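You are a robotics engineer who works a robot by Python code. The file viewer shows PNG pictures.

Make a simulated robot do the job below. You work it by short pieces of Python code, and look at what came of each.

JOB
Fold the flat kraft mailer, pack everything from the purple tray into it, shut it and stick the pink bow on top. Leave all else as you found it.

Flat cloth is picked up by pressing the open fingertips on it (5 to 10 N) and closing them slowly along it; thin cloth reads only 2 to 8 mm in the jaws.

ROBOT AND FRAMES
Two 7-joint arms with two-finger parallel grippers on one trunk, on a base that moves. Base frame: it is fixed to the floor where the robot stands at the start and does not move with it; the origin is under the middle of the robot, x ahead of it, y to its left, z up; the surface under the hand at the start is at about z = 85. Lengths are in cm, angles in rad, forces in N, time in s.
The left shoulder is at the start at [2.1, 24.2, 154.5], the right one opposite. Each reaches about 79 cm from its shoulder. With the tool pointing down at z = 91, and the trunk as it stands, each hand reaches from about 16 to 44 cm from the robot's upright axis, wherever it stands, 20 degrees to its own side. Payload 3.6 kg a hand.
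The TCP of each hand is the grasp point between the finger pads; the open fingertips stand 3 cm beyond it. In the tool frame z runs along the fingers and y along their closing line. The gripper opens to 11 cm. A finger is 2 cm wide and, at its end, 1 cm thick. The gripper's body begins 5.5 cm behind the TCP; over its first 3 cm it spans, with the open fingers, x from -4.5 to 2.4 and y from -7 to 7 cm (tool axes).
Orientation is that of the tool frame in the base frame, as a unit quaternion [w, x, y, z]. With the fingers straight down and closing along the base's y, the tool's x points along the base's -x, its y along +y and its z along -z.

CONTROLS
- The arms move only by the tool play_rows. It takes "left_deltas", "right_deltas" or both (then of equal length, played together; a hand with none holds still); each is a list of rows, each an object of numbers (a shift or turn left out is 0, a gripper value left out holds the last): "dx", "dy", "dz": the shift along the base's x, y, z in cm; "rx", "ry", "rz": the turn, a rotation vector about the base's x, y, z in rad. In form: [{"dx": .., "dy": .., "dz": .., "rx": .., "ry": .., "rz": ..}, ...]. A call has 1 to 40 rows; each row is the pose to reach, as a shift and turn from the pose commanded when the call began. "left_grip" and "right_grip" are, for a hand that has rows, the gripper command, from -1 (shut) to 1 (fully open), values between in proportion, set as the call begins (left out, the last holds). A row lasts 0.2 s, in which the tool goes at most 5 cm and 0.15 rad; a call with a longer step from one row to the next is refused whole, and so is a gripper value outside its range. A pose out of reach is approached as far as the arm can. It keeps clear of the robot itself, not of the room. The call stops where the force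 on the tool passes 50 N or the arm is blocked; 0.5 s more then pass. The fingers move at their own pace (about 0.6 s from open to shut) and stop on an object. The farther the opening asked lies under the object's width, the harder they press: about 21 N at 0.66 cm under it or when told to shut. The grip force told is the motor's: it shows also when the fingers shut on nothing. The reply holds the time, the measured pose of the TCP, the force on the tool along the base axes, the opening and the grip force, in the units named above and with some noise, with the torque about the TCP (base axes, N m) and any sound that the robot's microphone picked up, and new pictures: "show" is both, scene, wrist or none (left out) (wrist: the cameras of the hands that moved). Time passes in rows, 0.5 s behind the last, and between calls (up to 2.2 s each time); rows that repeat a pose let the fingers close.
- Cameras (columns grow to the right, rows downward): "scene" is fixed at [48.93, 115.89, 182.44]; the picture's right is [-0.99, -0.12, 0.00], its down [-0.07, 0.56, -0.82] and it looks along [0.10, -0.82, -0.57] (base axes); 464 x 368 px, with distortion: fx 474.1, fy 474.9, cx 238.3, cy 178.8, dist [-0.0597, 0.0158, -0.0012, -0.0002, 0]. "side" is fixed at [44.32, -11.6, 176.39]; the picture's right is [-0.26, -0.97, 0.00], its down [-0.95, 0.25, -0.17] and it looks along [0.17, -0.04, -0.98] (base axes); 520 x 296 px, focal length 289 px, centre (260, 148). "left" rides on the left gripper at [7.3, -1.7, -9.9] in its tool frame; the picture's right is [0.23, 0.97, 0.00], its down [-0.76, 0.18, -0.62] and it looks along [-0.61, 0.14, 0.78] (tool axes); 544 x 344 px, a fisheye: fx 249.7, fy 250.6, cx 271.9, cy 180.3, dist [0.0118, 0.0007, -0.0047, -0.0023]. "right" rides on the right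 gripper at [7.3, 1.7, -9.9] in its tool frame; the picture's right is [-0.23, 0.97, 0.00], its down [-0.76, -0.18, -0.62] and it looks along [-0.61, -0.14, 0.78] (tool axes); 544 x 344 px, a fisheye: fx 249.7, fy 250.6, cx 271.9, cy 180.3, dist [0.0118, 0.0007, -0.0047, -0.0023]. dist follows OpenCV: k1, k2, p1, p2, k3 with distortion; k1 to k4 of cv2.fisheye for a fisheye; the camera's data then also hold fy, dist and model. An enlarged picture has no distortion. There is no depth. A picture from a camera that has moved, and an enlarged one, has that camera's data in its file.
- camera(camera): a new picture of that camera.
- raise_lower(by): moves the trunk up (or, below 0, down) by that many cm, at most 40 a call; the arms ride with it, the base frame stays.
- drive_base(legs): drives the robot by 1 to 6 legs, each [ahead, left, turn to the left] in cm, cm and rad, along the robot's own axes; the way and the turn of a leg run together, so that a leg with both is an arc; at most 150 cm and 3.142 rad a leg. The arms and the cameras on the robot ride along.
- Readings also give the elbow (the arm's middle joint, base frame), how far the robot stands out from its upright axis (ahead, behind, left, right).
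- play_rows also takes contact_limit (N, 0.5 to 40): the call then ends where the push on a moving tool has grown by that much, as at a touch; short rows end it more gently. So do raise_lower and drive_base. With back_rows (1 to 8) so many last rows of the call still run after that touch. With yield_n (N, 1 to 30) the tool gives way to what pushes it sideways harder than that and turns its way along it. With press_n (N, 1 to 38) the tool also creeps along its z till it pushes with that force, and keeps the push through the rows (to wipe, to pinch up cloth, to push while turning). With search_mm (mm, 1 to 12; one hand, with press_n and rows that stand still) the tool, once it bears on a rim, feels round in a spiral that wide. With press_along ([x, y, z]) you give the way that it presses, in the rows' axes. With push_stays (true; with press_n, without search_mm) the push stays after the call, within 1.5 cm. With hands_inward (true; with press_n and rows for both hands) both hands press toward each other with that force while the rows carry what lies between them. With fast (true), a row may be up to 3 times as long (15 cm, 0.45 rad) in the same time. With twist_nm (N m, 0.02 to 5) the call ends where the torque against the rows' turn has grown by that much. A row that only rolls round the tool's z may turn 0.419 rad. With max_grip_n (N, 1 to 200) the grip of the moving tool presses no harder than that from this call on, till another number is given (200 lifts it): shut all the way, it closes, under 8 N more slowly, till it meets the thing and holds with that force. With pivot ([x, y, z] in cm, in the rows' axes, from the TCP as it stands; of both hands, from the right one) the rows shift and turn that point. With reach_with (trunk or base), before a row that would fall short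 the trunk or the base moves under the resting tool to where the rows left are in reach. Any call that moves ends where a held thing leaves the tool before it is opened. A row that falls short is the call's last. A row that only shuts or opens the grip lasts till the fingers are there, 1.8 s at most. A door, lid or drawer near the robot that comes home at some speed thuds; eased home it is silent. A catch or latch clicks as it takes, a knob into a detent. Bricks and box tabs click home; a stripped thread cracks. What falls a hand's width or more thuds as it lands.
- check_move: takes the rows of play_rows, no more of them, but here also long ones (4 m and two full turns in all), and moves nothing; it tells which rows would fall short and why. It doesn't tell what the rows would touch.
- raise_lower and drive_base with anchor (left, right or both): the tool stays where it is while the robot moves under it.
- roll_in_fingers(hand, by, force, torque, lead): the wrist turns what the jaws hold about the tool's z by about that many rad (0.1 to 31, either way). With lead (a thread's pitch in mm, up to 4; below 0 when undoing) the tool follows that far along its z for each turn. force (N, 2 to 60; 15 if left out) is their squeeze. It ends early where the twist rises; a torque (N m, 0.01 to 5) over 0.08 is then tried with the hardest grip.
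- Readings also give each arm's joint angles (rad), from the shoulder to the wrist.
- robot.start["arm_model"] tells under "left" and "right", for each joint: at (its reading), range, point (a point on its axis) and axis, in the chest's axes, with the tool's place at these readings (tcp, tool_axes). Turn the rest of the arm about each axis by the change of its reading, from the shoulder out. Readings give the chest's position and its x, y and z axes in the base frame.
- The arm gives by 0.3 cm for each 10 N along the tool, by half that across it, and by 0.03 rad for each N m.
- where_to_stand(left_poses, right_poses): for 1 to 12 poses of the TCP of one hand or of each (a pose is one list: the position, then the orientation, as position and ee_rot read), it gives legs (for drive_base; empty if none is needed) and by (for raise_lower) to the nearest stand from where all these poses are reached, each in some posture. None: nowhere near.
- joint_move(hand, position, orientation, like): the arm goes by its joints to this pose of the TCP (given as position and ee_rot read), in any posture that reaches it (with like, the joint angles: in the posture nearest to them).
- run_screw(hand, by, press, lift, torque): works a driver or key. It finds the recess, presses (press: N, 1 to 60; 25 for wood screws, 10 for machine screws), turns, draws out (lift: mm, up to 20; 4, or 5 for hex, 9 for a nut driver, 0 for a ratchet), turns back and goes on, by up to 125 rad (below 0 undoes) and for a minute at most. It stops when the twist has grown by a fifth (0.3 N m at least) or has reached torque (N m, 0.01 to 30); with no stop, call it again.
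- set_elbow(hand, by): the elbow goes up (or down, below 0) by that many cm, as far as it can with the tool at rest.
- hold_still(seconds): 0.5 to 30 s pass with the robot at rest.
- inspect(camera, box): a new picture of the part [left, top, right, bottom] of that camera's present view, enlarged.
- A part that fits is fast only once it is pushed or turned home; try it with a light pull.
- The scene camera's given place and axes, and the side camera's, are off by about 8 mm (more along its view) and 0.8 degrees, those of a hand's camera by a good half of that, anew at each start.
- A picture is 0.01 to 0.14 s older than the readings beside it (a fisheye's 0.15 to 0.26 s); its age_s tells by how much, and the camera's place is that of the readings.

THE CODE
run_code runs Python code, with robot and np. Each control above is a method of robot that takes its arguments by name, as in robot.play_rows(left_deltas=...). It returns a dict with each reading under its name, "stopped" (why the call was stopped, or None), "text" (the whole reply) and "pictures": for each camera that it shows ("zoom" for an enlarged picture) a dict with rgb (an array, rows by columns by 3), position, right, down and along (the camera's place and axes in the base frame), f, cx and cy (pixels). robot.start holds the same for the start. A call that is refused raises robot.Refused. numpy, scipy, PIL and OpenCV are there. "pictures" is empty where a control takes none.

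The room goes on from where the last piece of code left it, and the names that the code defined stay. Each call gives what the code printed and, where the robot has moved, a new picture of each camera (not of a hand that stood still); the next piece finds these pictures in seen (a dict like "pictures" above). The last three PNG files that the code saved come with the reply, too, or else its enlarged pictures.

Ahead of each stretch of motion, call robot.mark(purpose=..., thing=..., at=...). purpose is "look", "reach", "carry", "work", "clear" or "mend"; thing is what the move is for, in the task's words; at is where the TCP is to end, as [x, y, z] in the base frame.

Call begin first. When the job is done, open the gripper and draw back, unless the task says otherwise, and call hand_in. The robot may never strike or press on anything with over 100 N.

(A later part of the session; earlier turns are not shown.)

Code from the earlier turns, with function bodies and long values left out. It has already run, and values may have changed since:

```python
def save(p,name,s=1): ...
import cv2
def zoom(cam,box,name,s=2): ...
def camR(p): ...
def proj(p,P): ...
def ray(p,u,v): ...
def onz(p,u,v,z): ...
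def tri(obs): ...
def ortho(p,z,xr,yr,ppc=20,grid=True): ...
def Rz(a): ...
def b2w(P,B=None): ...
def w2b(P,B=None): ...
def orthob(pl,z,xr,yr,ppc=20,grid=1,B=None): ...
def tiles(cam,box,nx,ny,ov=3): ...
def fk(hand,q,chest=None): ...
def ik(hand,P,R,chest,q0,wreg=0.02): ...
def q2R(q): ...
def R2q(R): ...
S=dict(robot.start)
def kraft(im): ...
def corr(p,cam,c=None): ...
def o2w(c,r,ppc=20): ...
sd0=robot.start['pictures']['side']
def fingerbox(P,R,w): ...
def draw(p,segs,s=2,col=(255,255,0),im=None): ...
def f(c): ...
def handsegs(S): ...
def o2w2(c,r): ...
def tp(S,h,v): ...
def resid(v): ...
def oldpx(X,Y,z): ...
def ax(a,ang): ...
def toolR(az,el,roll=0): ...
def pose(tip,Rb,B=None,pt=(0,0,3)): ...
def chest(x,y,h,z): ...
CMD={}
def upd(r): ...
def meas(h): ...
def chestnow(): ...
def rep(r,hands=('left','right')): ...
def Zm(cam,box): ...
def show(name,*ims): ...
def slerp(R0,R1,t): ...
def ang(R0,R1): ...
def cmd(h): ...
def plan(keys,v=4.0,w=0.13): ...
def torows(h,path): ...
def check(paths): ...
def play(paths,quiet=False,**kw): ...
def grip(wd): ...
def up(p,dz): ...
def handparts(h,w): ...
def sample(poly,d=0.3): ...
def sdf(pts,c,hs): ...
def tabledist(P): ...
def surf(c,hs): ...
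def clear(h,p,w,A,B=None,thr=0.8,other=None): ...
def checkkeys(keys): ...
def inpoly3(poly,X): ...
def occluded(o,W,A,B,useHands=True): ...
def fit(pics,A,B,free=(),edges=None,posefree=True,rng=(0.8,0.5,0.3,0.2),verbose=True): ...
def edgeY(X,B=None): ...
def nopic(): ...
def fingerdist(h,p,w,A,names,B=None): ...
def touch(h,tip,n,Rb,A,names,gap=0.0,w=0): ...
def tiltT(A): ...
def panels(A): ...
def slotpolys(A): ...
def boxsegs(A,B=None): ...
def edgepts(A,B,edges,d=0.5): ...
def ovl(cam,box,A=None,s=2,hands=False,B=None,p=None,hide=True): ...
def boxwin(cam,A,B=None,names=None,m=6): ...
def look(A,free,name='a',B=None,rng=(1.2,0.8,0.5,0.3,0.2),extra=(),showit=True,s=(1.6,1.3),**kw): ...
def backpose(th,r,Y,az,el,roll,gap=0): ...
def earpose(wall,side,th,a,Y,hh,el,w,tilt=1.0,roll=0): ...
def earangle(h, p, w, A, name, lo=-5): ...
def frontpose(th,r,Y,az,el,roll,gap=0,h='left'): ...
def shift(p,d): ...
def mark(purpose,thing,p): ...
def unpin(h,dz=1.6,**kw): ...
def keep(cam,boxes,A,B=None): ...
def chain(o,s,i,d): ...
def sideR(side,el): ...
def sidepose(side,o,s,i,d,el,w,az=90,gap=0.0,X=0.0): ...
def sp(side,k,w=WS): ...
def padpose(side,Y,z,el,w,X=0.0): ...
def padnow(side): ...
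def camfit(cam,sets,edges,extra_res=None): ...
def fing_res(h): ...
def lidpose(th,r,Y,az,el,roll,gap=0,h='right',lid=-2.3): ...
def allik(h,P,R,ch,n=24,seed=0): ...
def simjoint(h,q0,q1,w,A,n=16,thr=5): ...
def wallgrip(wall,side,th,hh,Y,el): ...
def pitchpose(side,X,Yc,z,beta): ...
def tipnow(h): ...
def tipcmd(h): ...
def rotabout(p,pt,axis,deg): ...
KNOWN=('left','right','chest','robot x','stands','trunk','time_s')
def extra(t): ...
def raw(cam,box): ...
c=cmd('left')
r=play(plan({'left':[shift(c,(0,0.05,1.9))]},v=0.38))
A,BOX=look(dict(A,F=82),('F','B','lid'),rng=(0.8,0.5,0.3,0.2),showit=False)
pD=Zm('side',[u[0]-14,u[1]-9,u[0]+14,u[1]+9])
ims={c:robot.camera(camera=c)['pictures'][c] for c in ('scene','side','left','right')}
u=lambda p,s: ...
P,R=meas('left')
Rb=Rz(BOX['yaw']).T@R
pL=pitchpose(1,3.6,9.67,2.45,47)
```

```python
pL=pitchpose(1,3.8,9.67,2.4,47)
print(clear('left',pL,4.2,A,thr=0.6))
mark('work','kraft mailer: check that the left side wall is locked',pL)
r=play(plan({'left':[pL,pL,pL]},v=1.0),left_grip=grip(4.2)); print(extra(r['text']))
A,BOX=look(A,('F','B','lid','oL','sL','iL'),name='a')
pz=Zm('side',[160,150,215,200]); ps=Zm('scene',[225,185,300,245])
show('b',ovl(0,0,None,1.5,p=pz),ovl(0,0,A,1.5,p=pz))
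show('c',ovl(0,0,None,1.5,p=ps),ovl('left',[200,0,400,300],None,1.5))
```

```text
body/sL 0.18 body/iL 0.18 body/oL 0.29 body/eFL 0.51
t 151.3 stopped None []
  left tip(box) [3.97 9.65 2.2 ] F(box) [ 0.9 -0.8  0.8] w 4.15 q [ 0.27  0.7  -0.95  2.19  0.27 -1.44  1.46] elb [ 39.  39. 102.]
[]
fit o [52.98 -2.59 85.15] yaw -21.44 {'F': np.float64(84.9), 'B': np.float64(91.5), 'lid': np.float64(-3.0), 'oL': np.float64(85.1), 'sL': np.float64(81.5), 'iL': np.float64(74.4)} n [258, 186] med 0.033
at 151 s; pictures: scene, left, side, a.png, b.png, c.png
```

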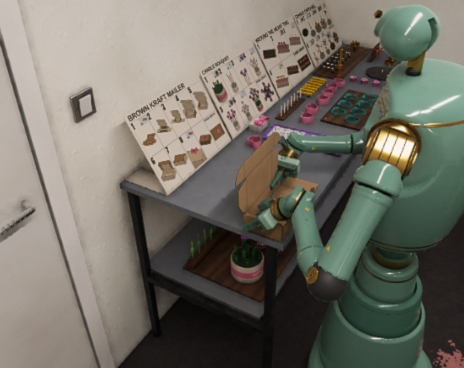

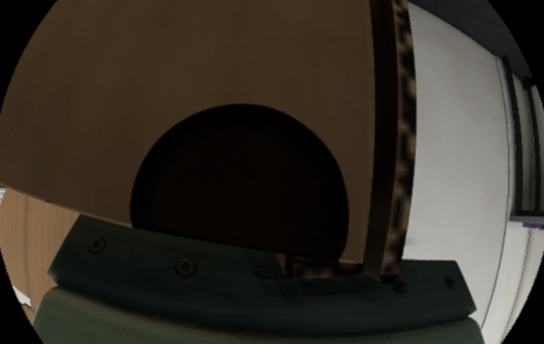

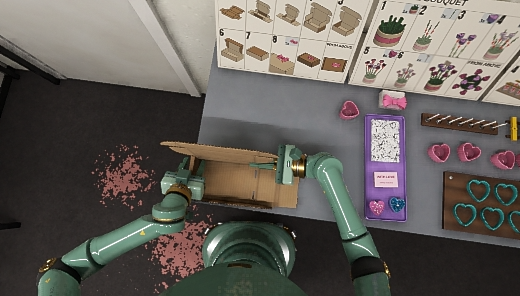

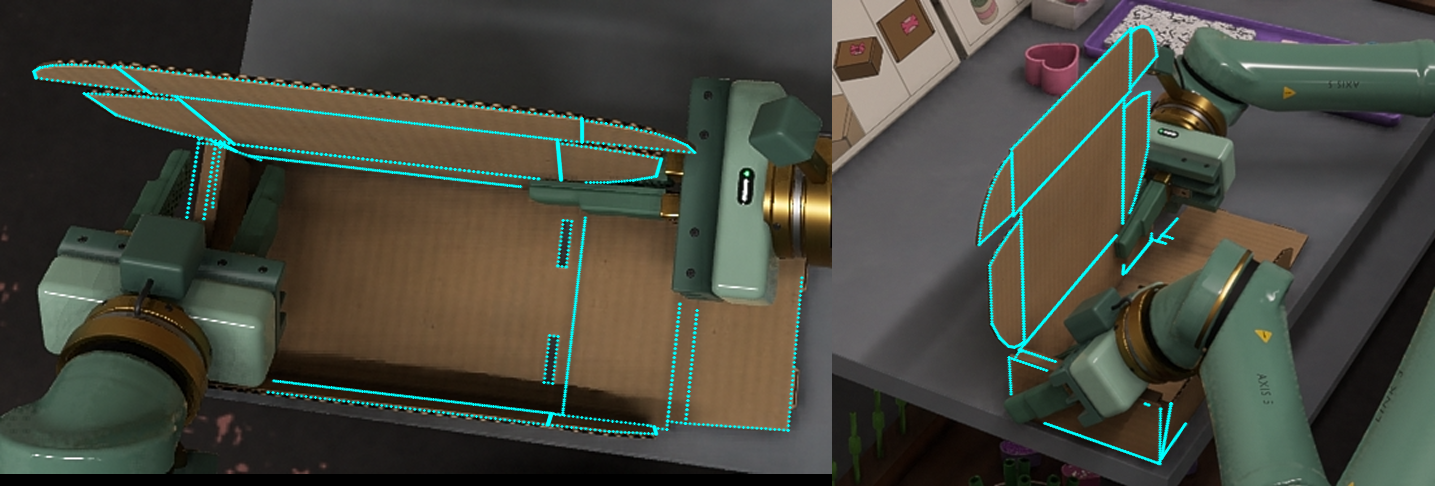

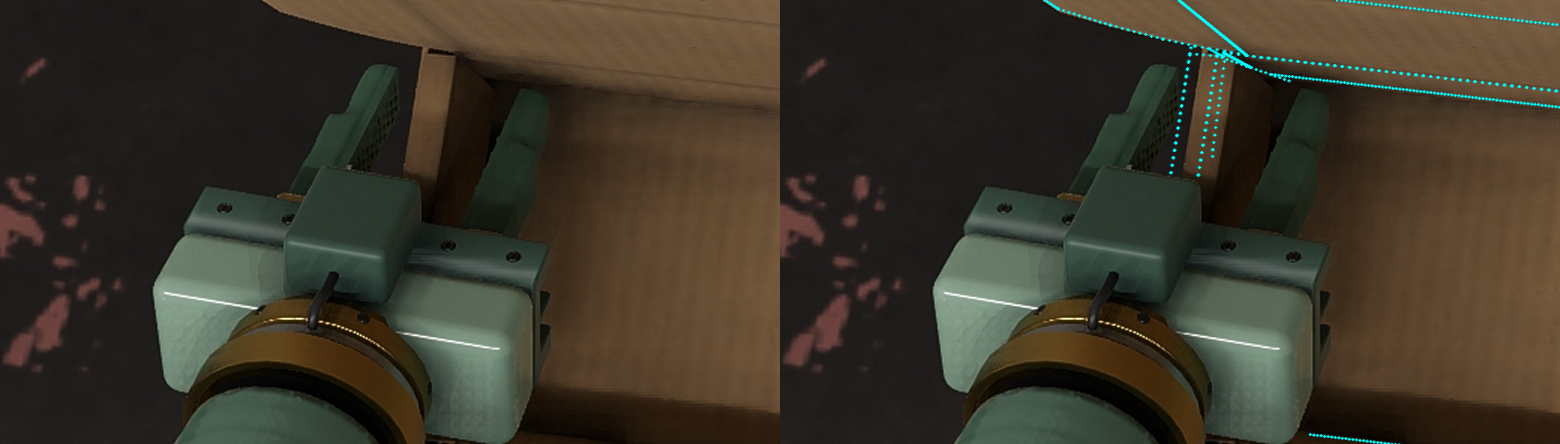

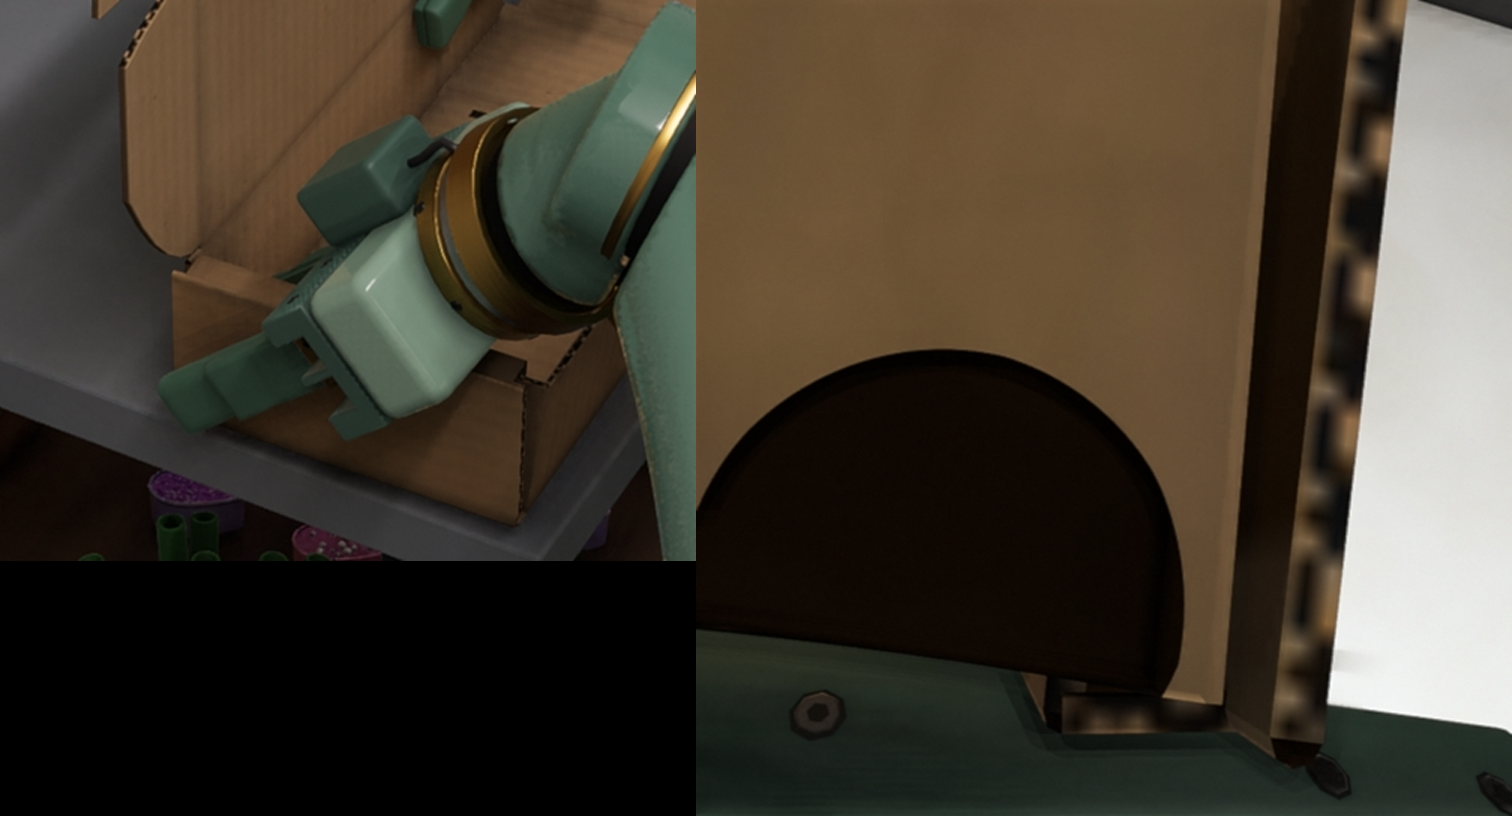

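```python
pz=Zm('side',[180,152,205,182]); 
A1=dict(A,oL=90,sL=85,iL=95)
im=ovl(0,0,None,2,p=pz)
def gridim(p,z,Xs,Ys,s,im=None,B=None):
    im=ovl(0,0,None,s,p=p) if im is None else im.copy()
    for Y in Ys:
        uv=(proj(p,b2w([(x,Y,z) for x in Xs],B))+0.5)*s-0.5
        for u in uv: cv2.circle(im,(int(u[0]),int(u[1])),1,(255,255,0),-1)
        cv2.putText(im,str(Y),(int(uv[-1][0])-10,int(uv[-1][1])-6),0,0.4,(255,255,255),1)
    return im
g=np.clip((im/255.)**0.6*255,0,255).astype(np.uint8)
show('a',g,gridim(pz,0.27,np.arange(0,7,0.25),[7,8,9,10],2,g),gridim(pz,6.1,np.arange(0,7,0.25),[9,10,11],2,g))
print(pz['rgb'].shape)
```

```text
(296, 520, 3)
at 151 s; pictures: none, as the robot has not moved
```

View /tmp/a.png

```text
The path /tmp/a.png does not exist. Please provide a valid path.
```

```python
import os; print(os.getcwd(), [f for f in os.listdir('.') if f.endswith('.png')])
show('b',g[:,200:850],gridim(pz,0.27,np.arange(0,7,0.25),[7,8,9,10],2,g)[:,200:850])
show('c',gridim(pz,6.1,np.arange(0,7,0.25),[9,10,11],2,g)[:,200:850])
```

```text
/workdir/runs/start0 ['o3.png', 'a.png', 'c.png', 'z3.png', 'z1.png', 'o1.png', 'none.png', 'o2.png', 'z2.png', 'b.png']
at 151 s; pictures: b.png, c.png
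```

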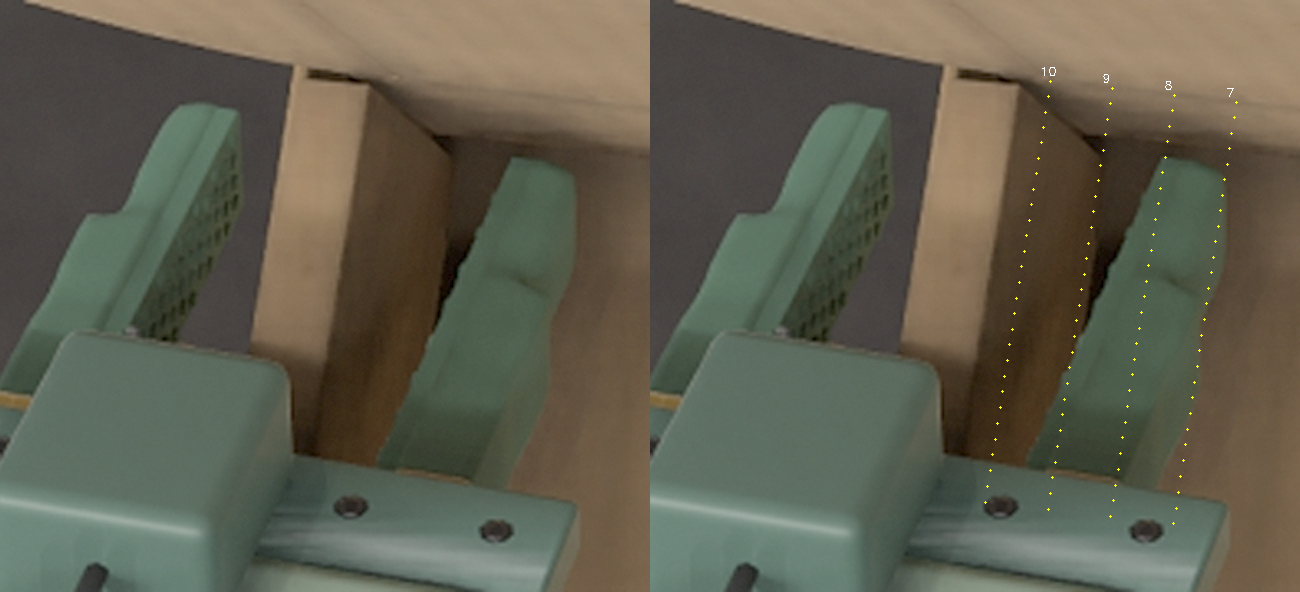

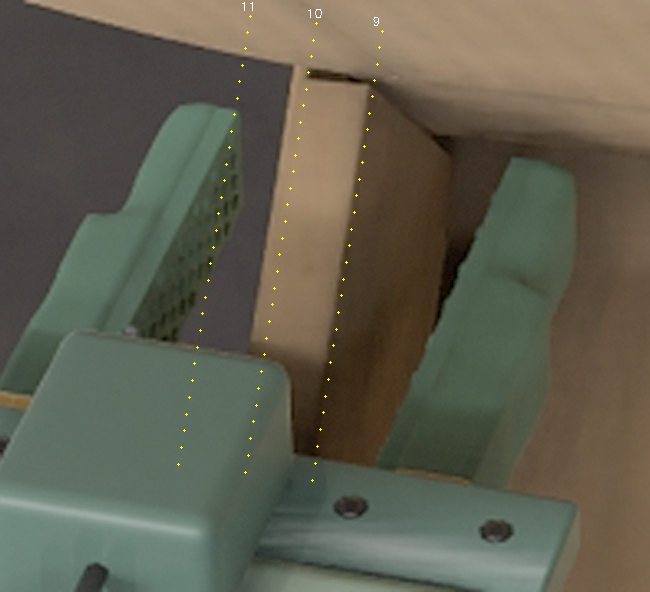

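```python
A.update(oL=90,sL=87,iL=93)
def bfpose(Xb,Yb,z,az,el,w):
    Rb=toolR(az,el,0); yy=Rb[:,1]*np.sign(Rb[0,1])
    return pose(np.array([Xb,Yb,z])-yy*w/2,Rb)
P,R=meas('right'); Rb=Rz(BOX['yaw']).T@R; print(tipnow('right').round(2),Rb[:,2].round(3),Rb[:,1].round(3), S['right_contact_force'])
As=dict(A,B=85,F=85)
KE=[(8.0,-9.5,4.0,95,14),(7.6,-12.9,3.0,103,15),(6.0,-13.2,2.8,109,16),(4.0,-13.0,2.8,111,16),(3.0,-12.5,2.8,108,16),(3.0,-12.1,2.8,98,16),(3.2,-11.9,2.8,92,16)]
for k in KE:
    p=bfpose(*k,11); eb=earangle('right',p,11,As,'eBR')
    P,R=p; ft=[w2b(P+R@[0,s*5.5,3]).round(1) for s in (1,-1)]
    print(k,'eB',eb,ft,clear('right',p,11,dict(As,eBR=(eb or 0)+2),thr=1.2))
for Y in (-11.8,-10.8,-9.6,-7.5,-5.5,-4.9,-4.5):
    p=pose((0,Y,2.8),toolR(90,16,0)); w=4.2
    eb=earangle('right',p,w,As,'eBR'); ef=earangle('right',p,w,As,'eFR')
    print(Y,eb,ef,clear('right',p,w,dict(As,eBR=(eb or 0)+2,eFR=(ef or 0)+2),thr=1.2,other=('left',meas('left'),1.3)))
```

```text
[ 6.19 -7.11  4.74] [-0.007  0.97  -0.243] [ 1.     0.003 -0.017] [1.3, 0.5, 2.8]
(8.0, -9.5, 4.0, 95, 14) eB None [array([ 8. , -9.5,  4. ]), array([ -3. , -10.5,   4. ])] 
(7.6, -12.9, 3.0, 103, 15) eB None [array([  7.6, -12.9,   3. ]), array([ -3.1, -15.4,   3. ])] aux/TABLE 0.99 tip/eBR 1.07
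(6.0, -13.2, 2.8, 109, 16) eB 10.0 [array([  6. , -13.2,   2.8]), array([ -4.4, -16.8,   2.8])] tip/eBR 0.13 aux/TABLE 0.97 fin/eBR 1.03
(4.0, -13.0, 2.8, 111, 16) eB 38.0 [array([  4. , -13. ,   2.8]), array([ -6.3, -16.9,   2.8])] tip/eBR 0.05 aux/TABLE 0.97
(3.0, -12.5, 2.8, 108, 16) eB 52.0 [array([  3. , -12.5,   2.8]), array([ -7.5, -15.9,   2.8])] tip/eBR 0.05 aux/iR 0.85 aux/TABLE 0.97 tip/eFR 1.06
(3.0, -12.1, 2.8, 98, 16) eB 56.0 [array([  3. , -12.1,   2.8]), array([ -7.9, -13.6,   2.8])] tip/eBR 0.03 aux/iR 0.61 aux/TABLE 0.97 fin/eFR 1.04 tip/eFR 1.04
(3.2, -11.9, 2.8, 92, 16) eB 58.0 [array([  3.2, -11.9,   2.8]), array([ -7.8, -12.3,   2.8])] tip/eBR 0.10 aux/iR 0.59 aux/TABLE 0.97 fin/eFR 1.07 tip/eFR 1.11
-11.8 66.0 66.0 tip/eFR 0.12 tip/eBR 0.12 aux/iR 0.59 aux/TABLE 0.97
-10.8 78.0 78.0 tip/eFR 0.13 tip/eBR 0.13 aux/iR 0.59 aux/TABLE 0.97
-9.6 94.0 94.0 tip/eBR 0.06 tip/eFR 0.06 aux/iR 0.59 aux/TABLE 0.97
-7.5 126.0 126.0 tip/eBR 0.17 tip/eFR 0.17 aux/iR 0.59 aux/TABLE 0.97 aux/sR 0.99
-5.5 142.0 142.0 tip/eFR 0.06 tip/eBR 0.06 aux/oR 0.59 aux/sR 0.61 fin/eFR 0.86 fin/eBR 0.86 aux/iR 0.88 aux/TABLE 0.97
-4.9 146.0 146.0 tip/eFR 0.16 tip/eBR 0.16 aux/oR 0.59 aux/sR 0.77 fin/eBR 0.80 fin/eFR 0.80 aux/TABLE 0.97 aux/iR 1.04
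-4.5 146.0 146.0 tip/eFR 0.05 tip/eBR 0.05 fin/eBR 0.60 fin/eFR 0.60 aux/oR 0.60 aux/sR 0.88 aux/TABLE 0.97 aux/iR 1.15
at 151 s; pictures: none, as the robot has not moved
```

```python
print('left tip now',tipnow('left').round(2))
KE=[(7.6,-9.5,4.1,95,14),(7.6,-12.9,3.1,103,15.5),(6.0,-13.2,3.0,109,16.5),(4.0,-13.0,3.0,111,16.5),(3.0,-12.5,3.0,108,16.5),(3.0,-12.1,3.0,98,16.5),(3.2,-11.9,3.0,91,16.5)]
t=tipnow('left')
pL=pitchpose(1,4.0,9.66,2.3,47)
print(clear('left',pL,1.3,A,thr=0.6))
allR=plan({'right':[bfpose(*k,11) for k in KE]},v=2.5); check(allR)
mark('reach','kraft mailer: hold the left side wall',pL)
r=play(plan({'left':[pL,pL,pL,pL]},v=1.0),left_grip=-1); print(extra(r['text']))
ps=[bfpose(*k,11) for k in KE[:2]]
mark('reach','kraft mailer: right ears',ps[-1])
r=play(plan({'right':ps},v=2.2),right_grip=1); print(extra(r['text']))
A,BOX=look(dict(A,B=87),('F','B','lid'),name='a')
```

```text
left tip now [4.97 9.74 2.2 ]
brk/iL 0.02 brk/sL 0.02 fin/oL 0.03 tip/oL 0.03 fin/sL 0.03 tip/iL 0.04 fin/iL 0.04 brk/oL 0.08 body/sL 0.14 body/iL 0.14 body/oL 0.17 body/eFL 0.37 tip/eBL 0.40 fin/eBL 0.40 fin/eFL 0.54
every row is in reach
t 152.2 stopped None []
  left tip(box) [4.04 9.69 2.27] F(box) [1.3 1.5 0.5] w 1.23 q [ 0.24  0.67 -0.93  2.2   0.24 -1.51  1.51] elb [ 38.  39. 101.]
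[]
t 153.7 stopped None []
  right tip(box) [  2.23 -14.07   3.04] F(box) [ 0.4  0.1 -0.1] w 10.95 q [ 0.32  0.49 -0.49  1.47  2.33 -1.59  2.  ] elb [ 18. -38. 100.]
[]
fit o [52.76 -2.71 85.15] yaw -21.60 {'F': np.float64(77.6), 'B': np.float64(93.0), 'lid': np.float64(-8.9)} n [192, 145] med 0.056
at 154 s; pictures: scene, right, left, side, a.png
```

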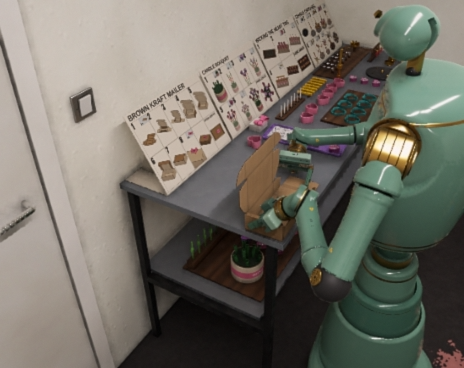

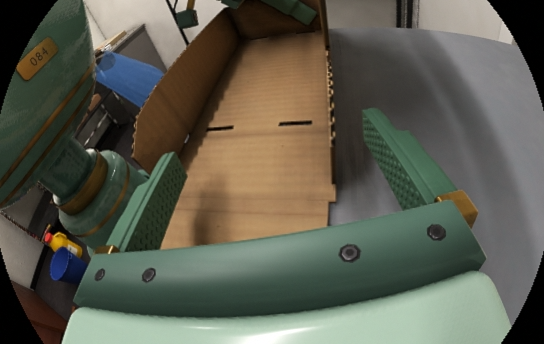

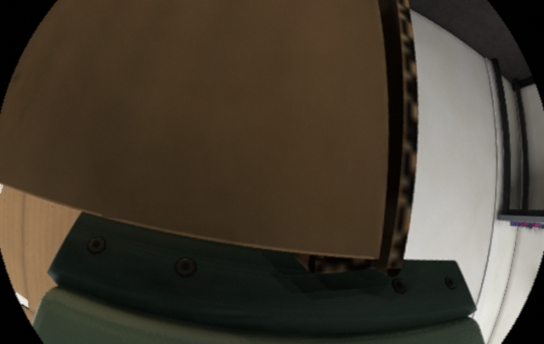

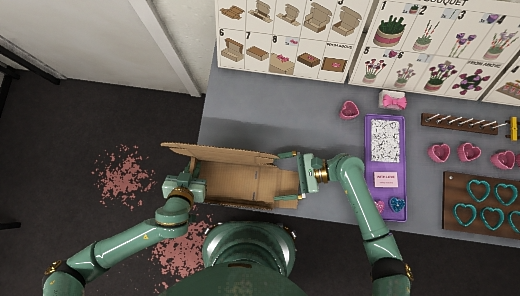

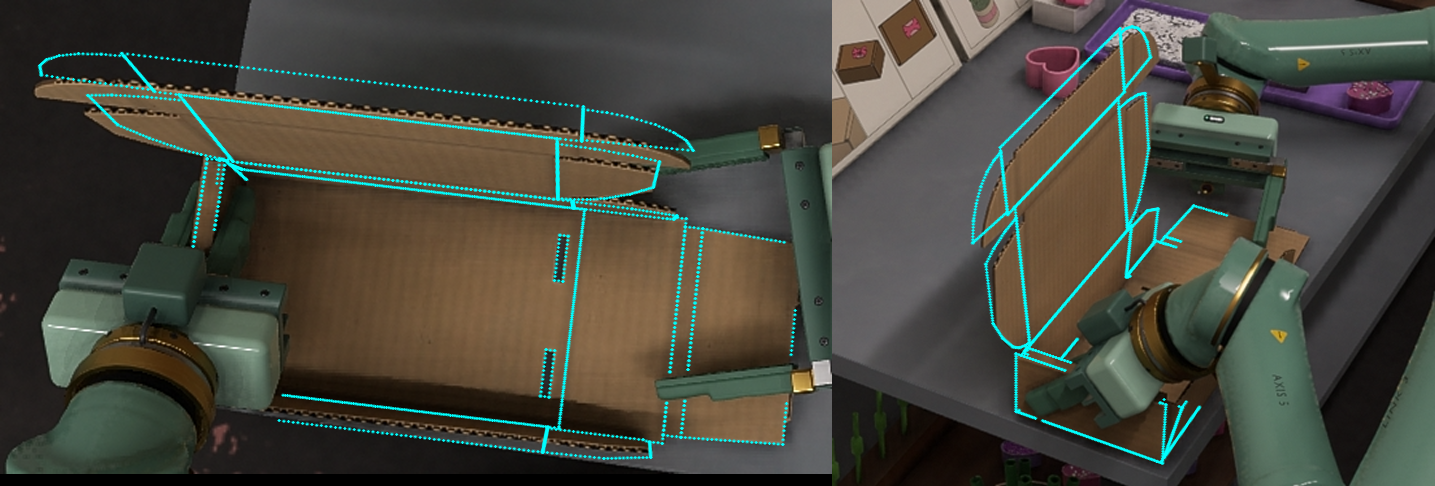

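```python
A,BOX=look(dict(A,B=92,F=85,lid=-3),('F','B','lid'),name='a',rng=(0.6,0.5,0.3,0.2))
show('b',ovl('right',[200,0,360,100],None,1.5),ovl('right',[100,0,420,260],A,1.3))
```

```text
fit o [52.7  -2.64 85.15] yaw -21.27 {'F': np.float64(84.6), 'B': np.float64(91.4), 'lid': np.float64(-3.1)} n [288, 217] med 0.039
at 154 s; pictures: a.png, b.png
```

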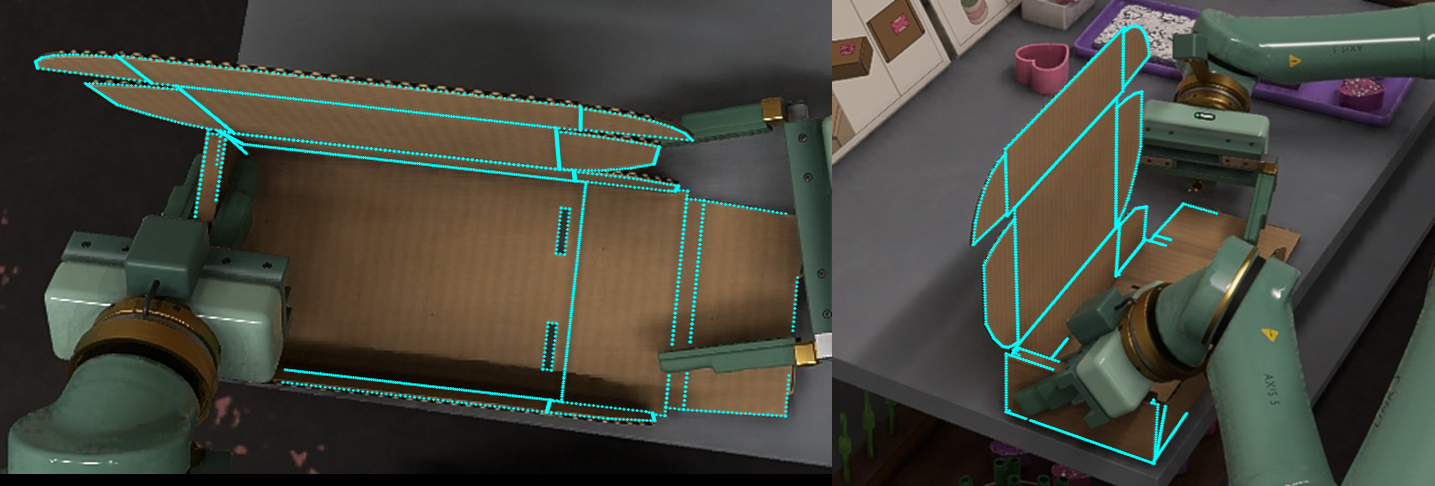

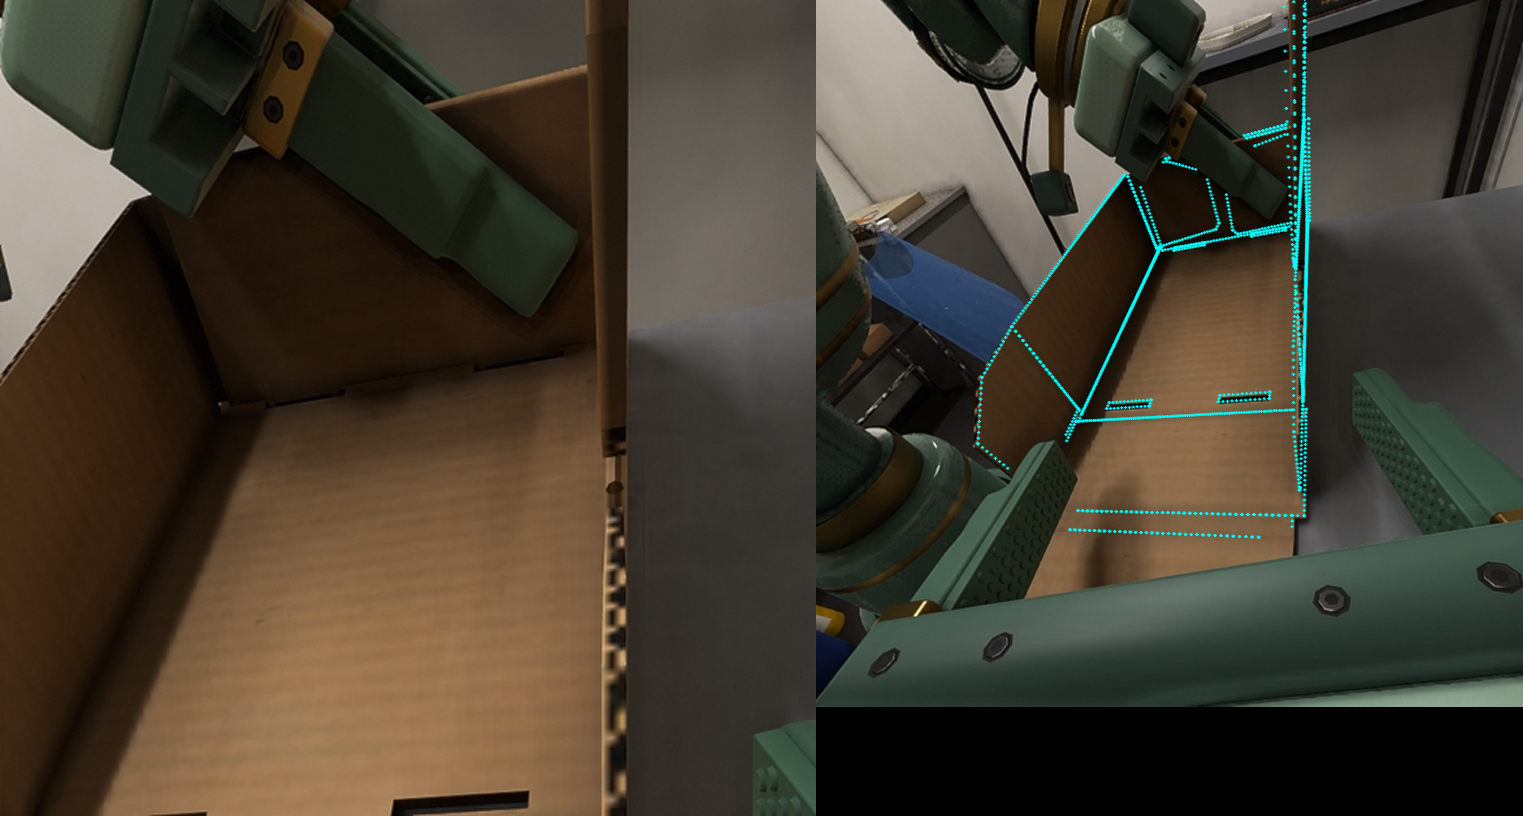

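```python
pz=Zm('right',[232,22,322,62]); im=ovl(0,0,None,2.6,p=pz)
show('a',np.clip((im/255.)**0.55*255,0,255).astype(np.uint8))
```

```text
at 154 s; pictures: a.png
```

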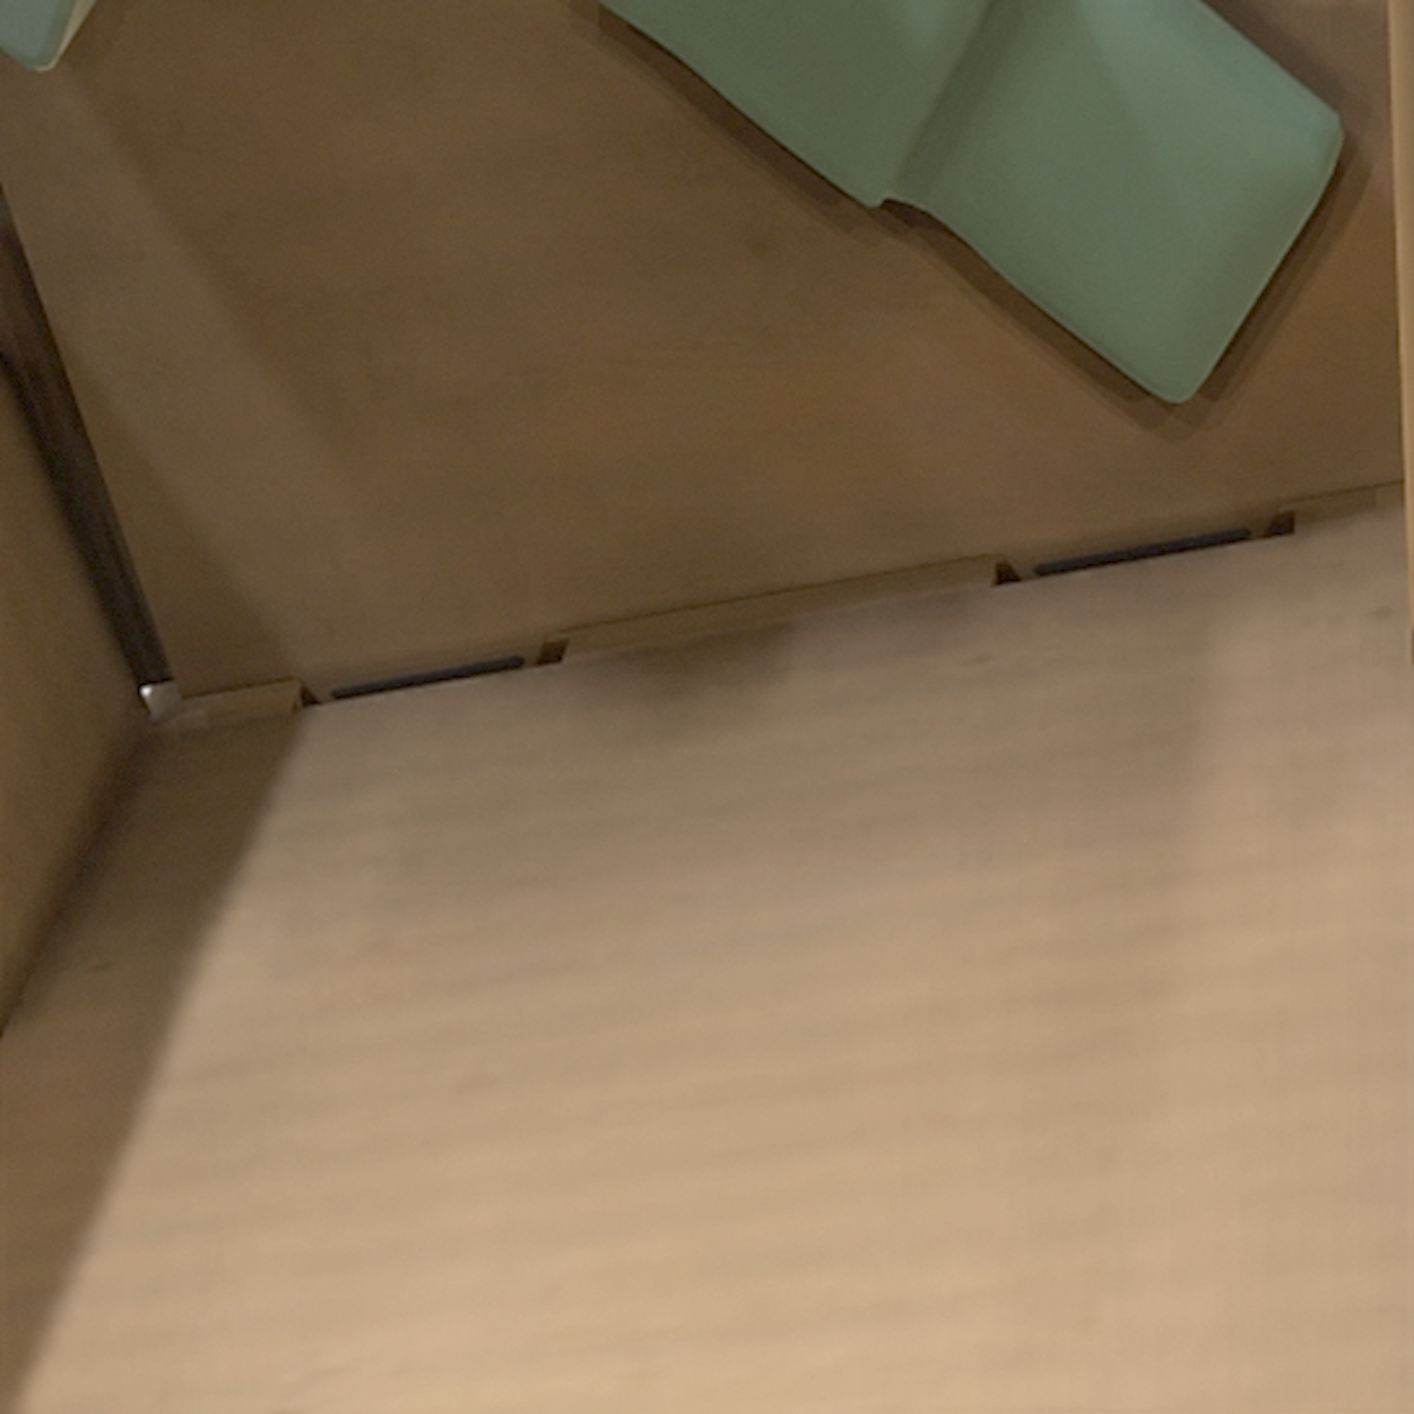

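```python
cpos=w2b(pz['position']); print('cam box',cpos.round(2),'elev',np.degrees(np.arctan2(cpos[2],9-cpos[1])))
s=2.6
def pb(u,v,z,p=pz,s=s): return w2b(onz(p,(u+.5)/s-.5,(v+.5)/s-.5,85.15+z)).round(2)
for n,(u,v) in dict(nearL0=(300,708),nearL1=(563,662),nearR0=(998,587),nearR1=(1294,532),edge0=(300,678),edge1=(566,638),edge2=(998,555),edge3=(1293,510),dark_top=(430,672),dark_bot=(430,684)).items(): print(n,pb(u,v,0.27))
p1=Zm('right',[240,34,276,56]); p2=Zm('right',[280,28,316,50]); p3=Zm('right',[272,112,320,134])
gam=lambda im,g=0.5:np.clip((im/255.)**g*255,0,255).astype(np.uint8)
show('a',gam(ovl(0,0,None,1.5,p=p1)),gam(ovl(0,0,None,1.5,p=p2)))
show('b',gam(ovl(0,0,None,1.5,p=p3),0.7),gam(ovl('side',[285,180,305,205],None,1.5),0.8))
print(p1['rgb'].shape,p1['f'])
```

```text
cam box [  6.67 -23.4   13.24] elev 22.22011586109261
nearL0 [-4.64  8.71  0.27]
nearL1 [-2.11  8.68  0.27]
nearR0 [1.82 8.61 0.27]
nearR1 [4.32 8.64 0.27]
edge0 [-4.77  9.33  0.27]
edge1 [-2.17  9.15  0.27]
edge2 [1.76 9.23 0.27]
edge3 [4.3  9.06 0.27]
dark_top [-3.43  8.96  0.27]
dark_bot [-3.38  8.72  0.27]
(544, 544, 3) 2029.4
at 154 s; pictures: a.png, b.png
```

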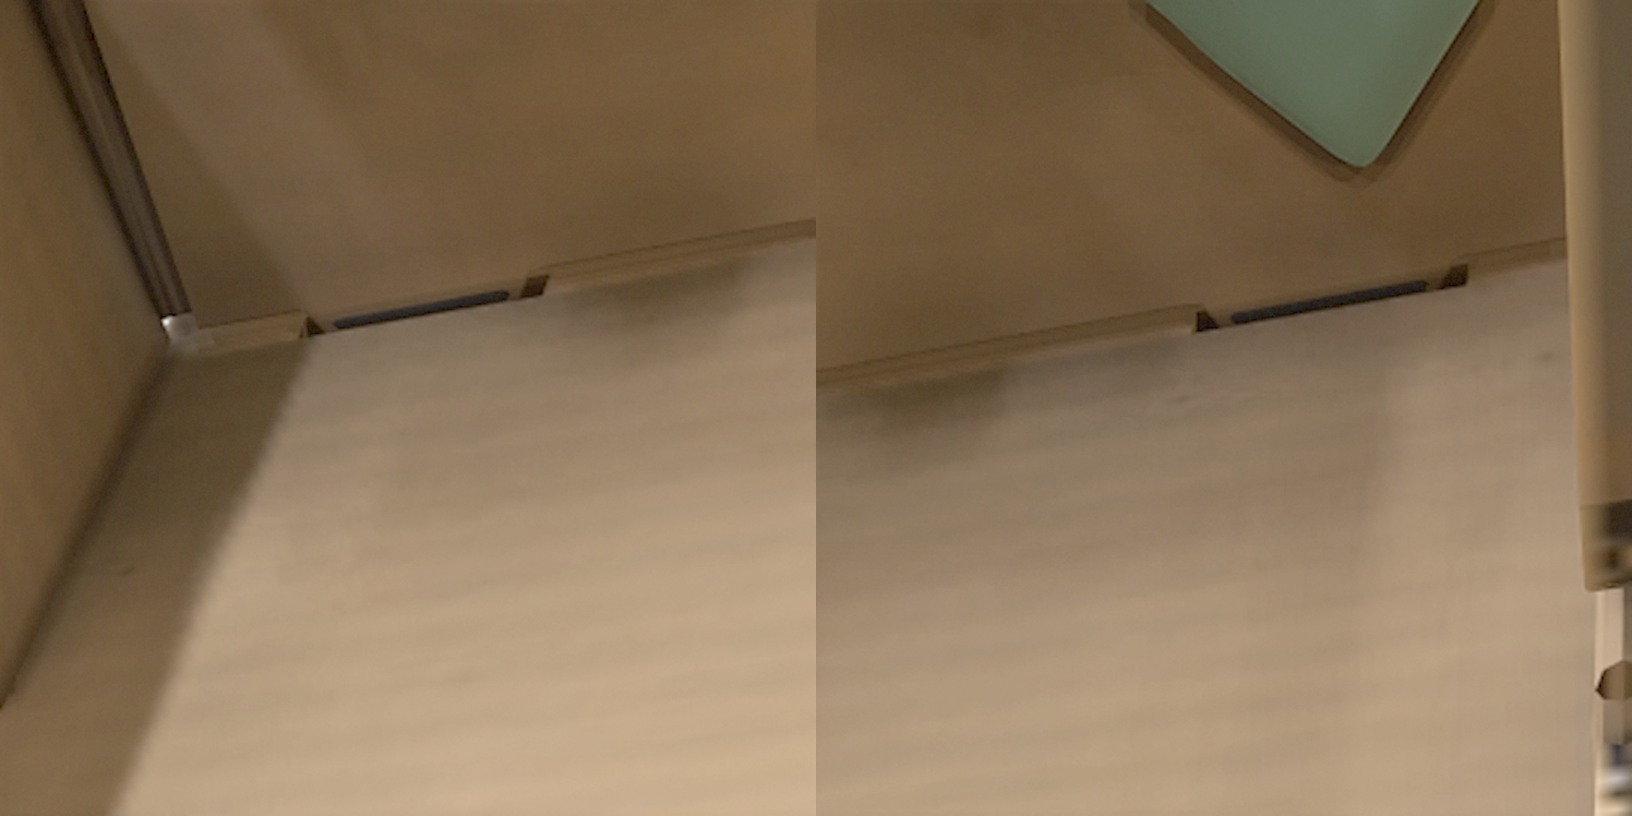

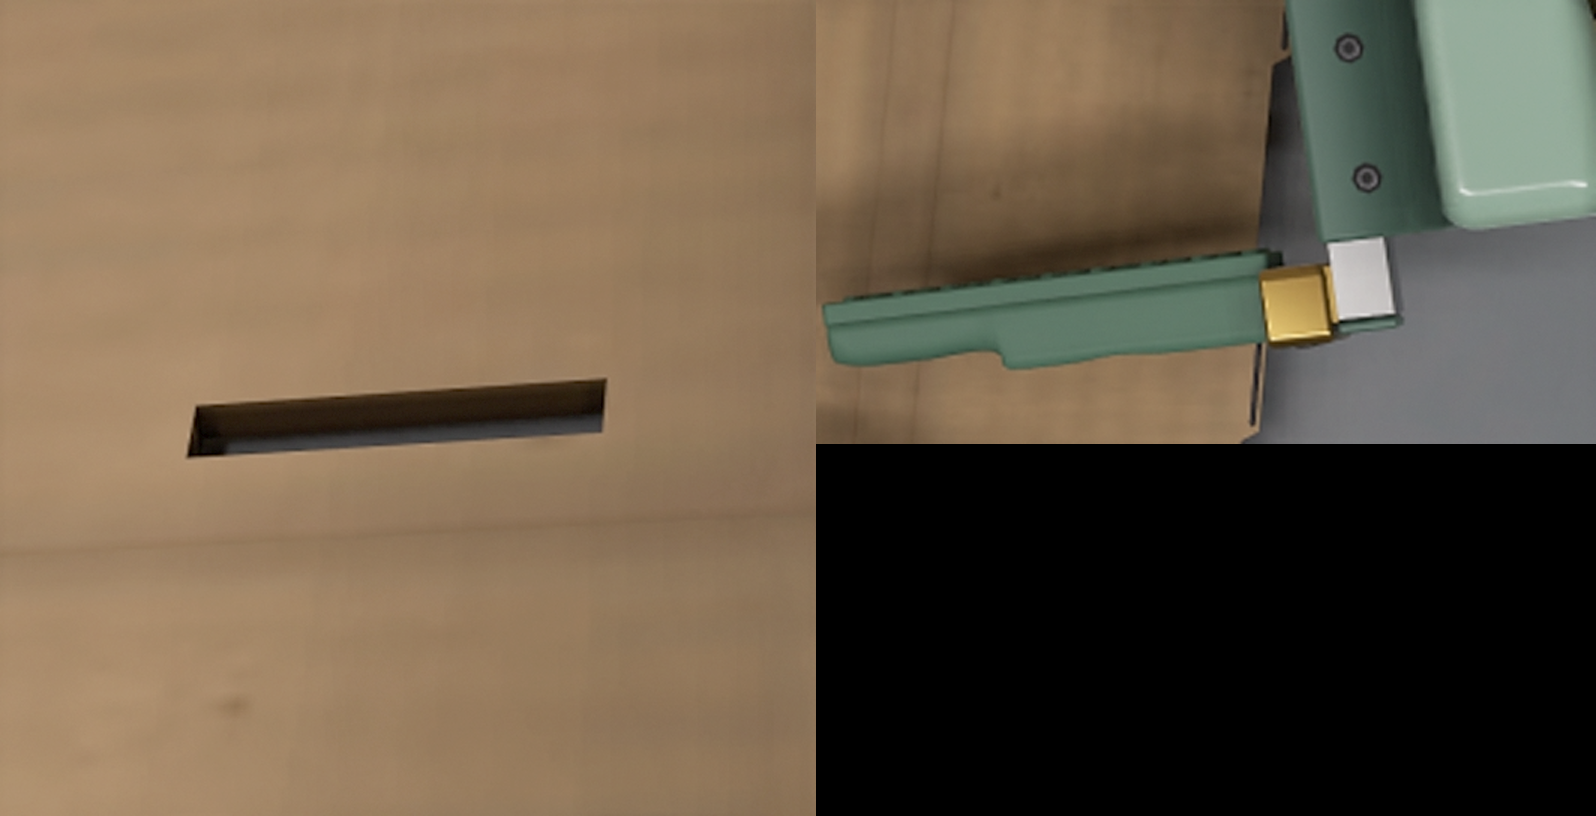

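```python
pL=cmd('left')
mark('work','kraft mailer: press the left tabs home',up(pL,-0.3))
r=play({'left':[pL]*10},press_n=30,press_along=[0,0,-1],push_stays=True,max_grip_n=12,left_grip=-1)
print(r['text'])
q1=Zm('right',[240,34,276,56]); q2=Zm('right',[280,28,316,50])
show('a',gam(ovl(0,0,None,1.5,p=q1))[150:500],gam(ovl(0,0,None,1.5,p=q2))[150:500])
show('b',gam(ovl(0,0,None,1.5,p=p1))[150:500],gam(ovl(0,0,None,1.5,p=p2))[150:500])
```

```text
[cmd reset to measured] left [-0.02 -0.02 -0.59]
t 155.8 stopped None []
  left tip(box) [4.25 9.78 1.7 ] F(box) [ 1.   2.  29.5] w 1.27 q [ 0.23  0.67 -0.93  2.19  0.25 -1.49  1.5 ] elb [ 38.  39. 101.]
time_s: 155.8
left_position: [58.18, 5.72, 88.91]
left_ee_rot: [0.389, 0.17, 0.903, -0.073]
left_contact_force: [1.7, 1.5, 29.5]
left_mean force: [0.31, 0.55, 24.58]
left_still pressing with: 30
left_torque: [0.43, 0.86, 0.09]
left_grip_width: 1.27
left_finger_force: 12.0
left_joint angles: [0.234, 0.667, -0.93, 2.187, 0.246, -1.494, 1.503]
left_elbow: [38.19, 38.51, 101.17]
right_position: [49.41, -19.3, 89.08]
right_ee_rot: [-0.394, 0.602, 0.523, 0.457]
right_contact_force: [1.2, 0.4, -0.7]
right_mean force: [0.0, -0.05, -0.07]
right_torque: [0.02, 0.0, -0.02]
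right_grip_width: 10.95
right_finger_force: 0.0
right_joint angles: [0.318, 0.49, -0.487, 1.466, 2.325, -1.587, 1.998]
right_elbow: [18.39, -38.07, 99.63]
left joints allow a turn about the tool's z of: [5.76, -2.443]
trunk travel left (down, up): [-37.9, 38.4]
robot x, y, heading: [15.87, 1.97, -0.296]
stands out: [46.7, 31.7, 49.0, 45.2]
chest position: [18.78, 1.2, 126.63]
chest axes: [[0.9528, -0.2914, -0.0849], [0.2925, 0.9563, 0.0005], [0.081, -0.0254, 0.9964]]
at 156 s; pictures: scene, left, side, a.png, b.png
```

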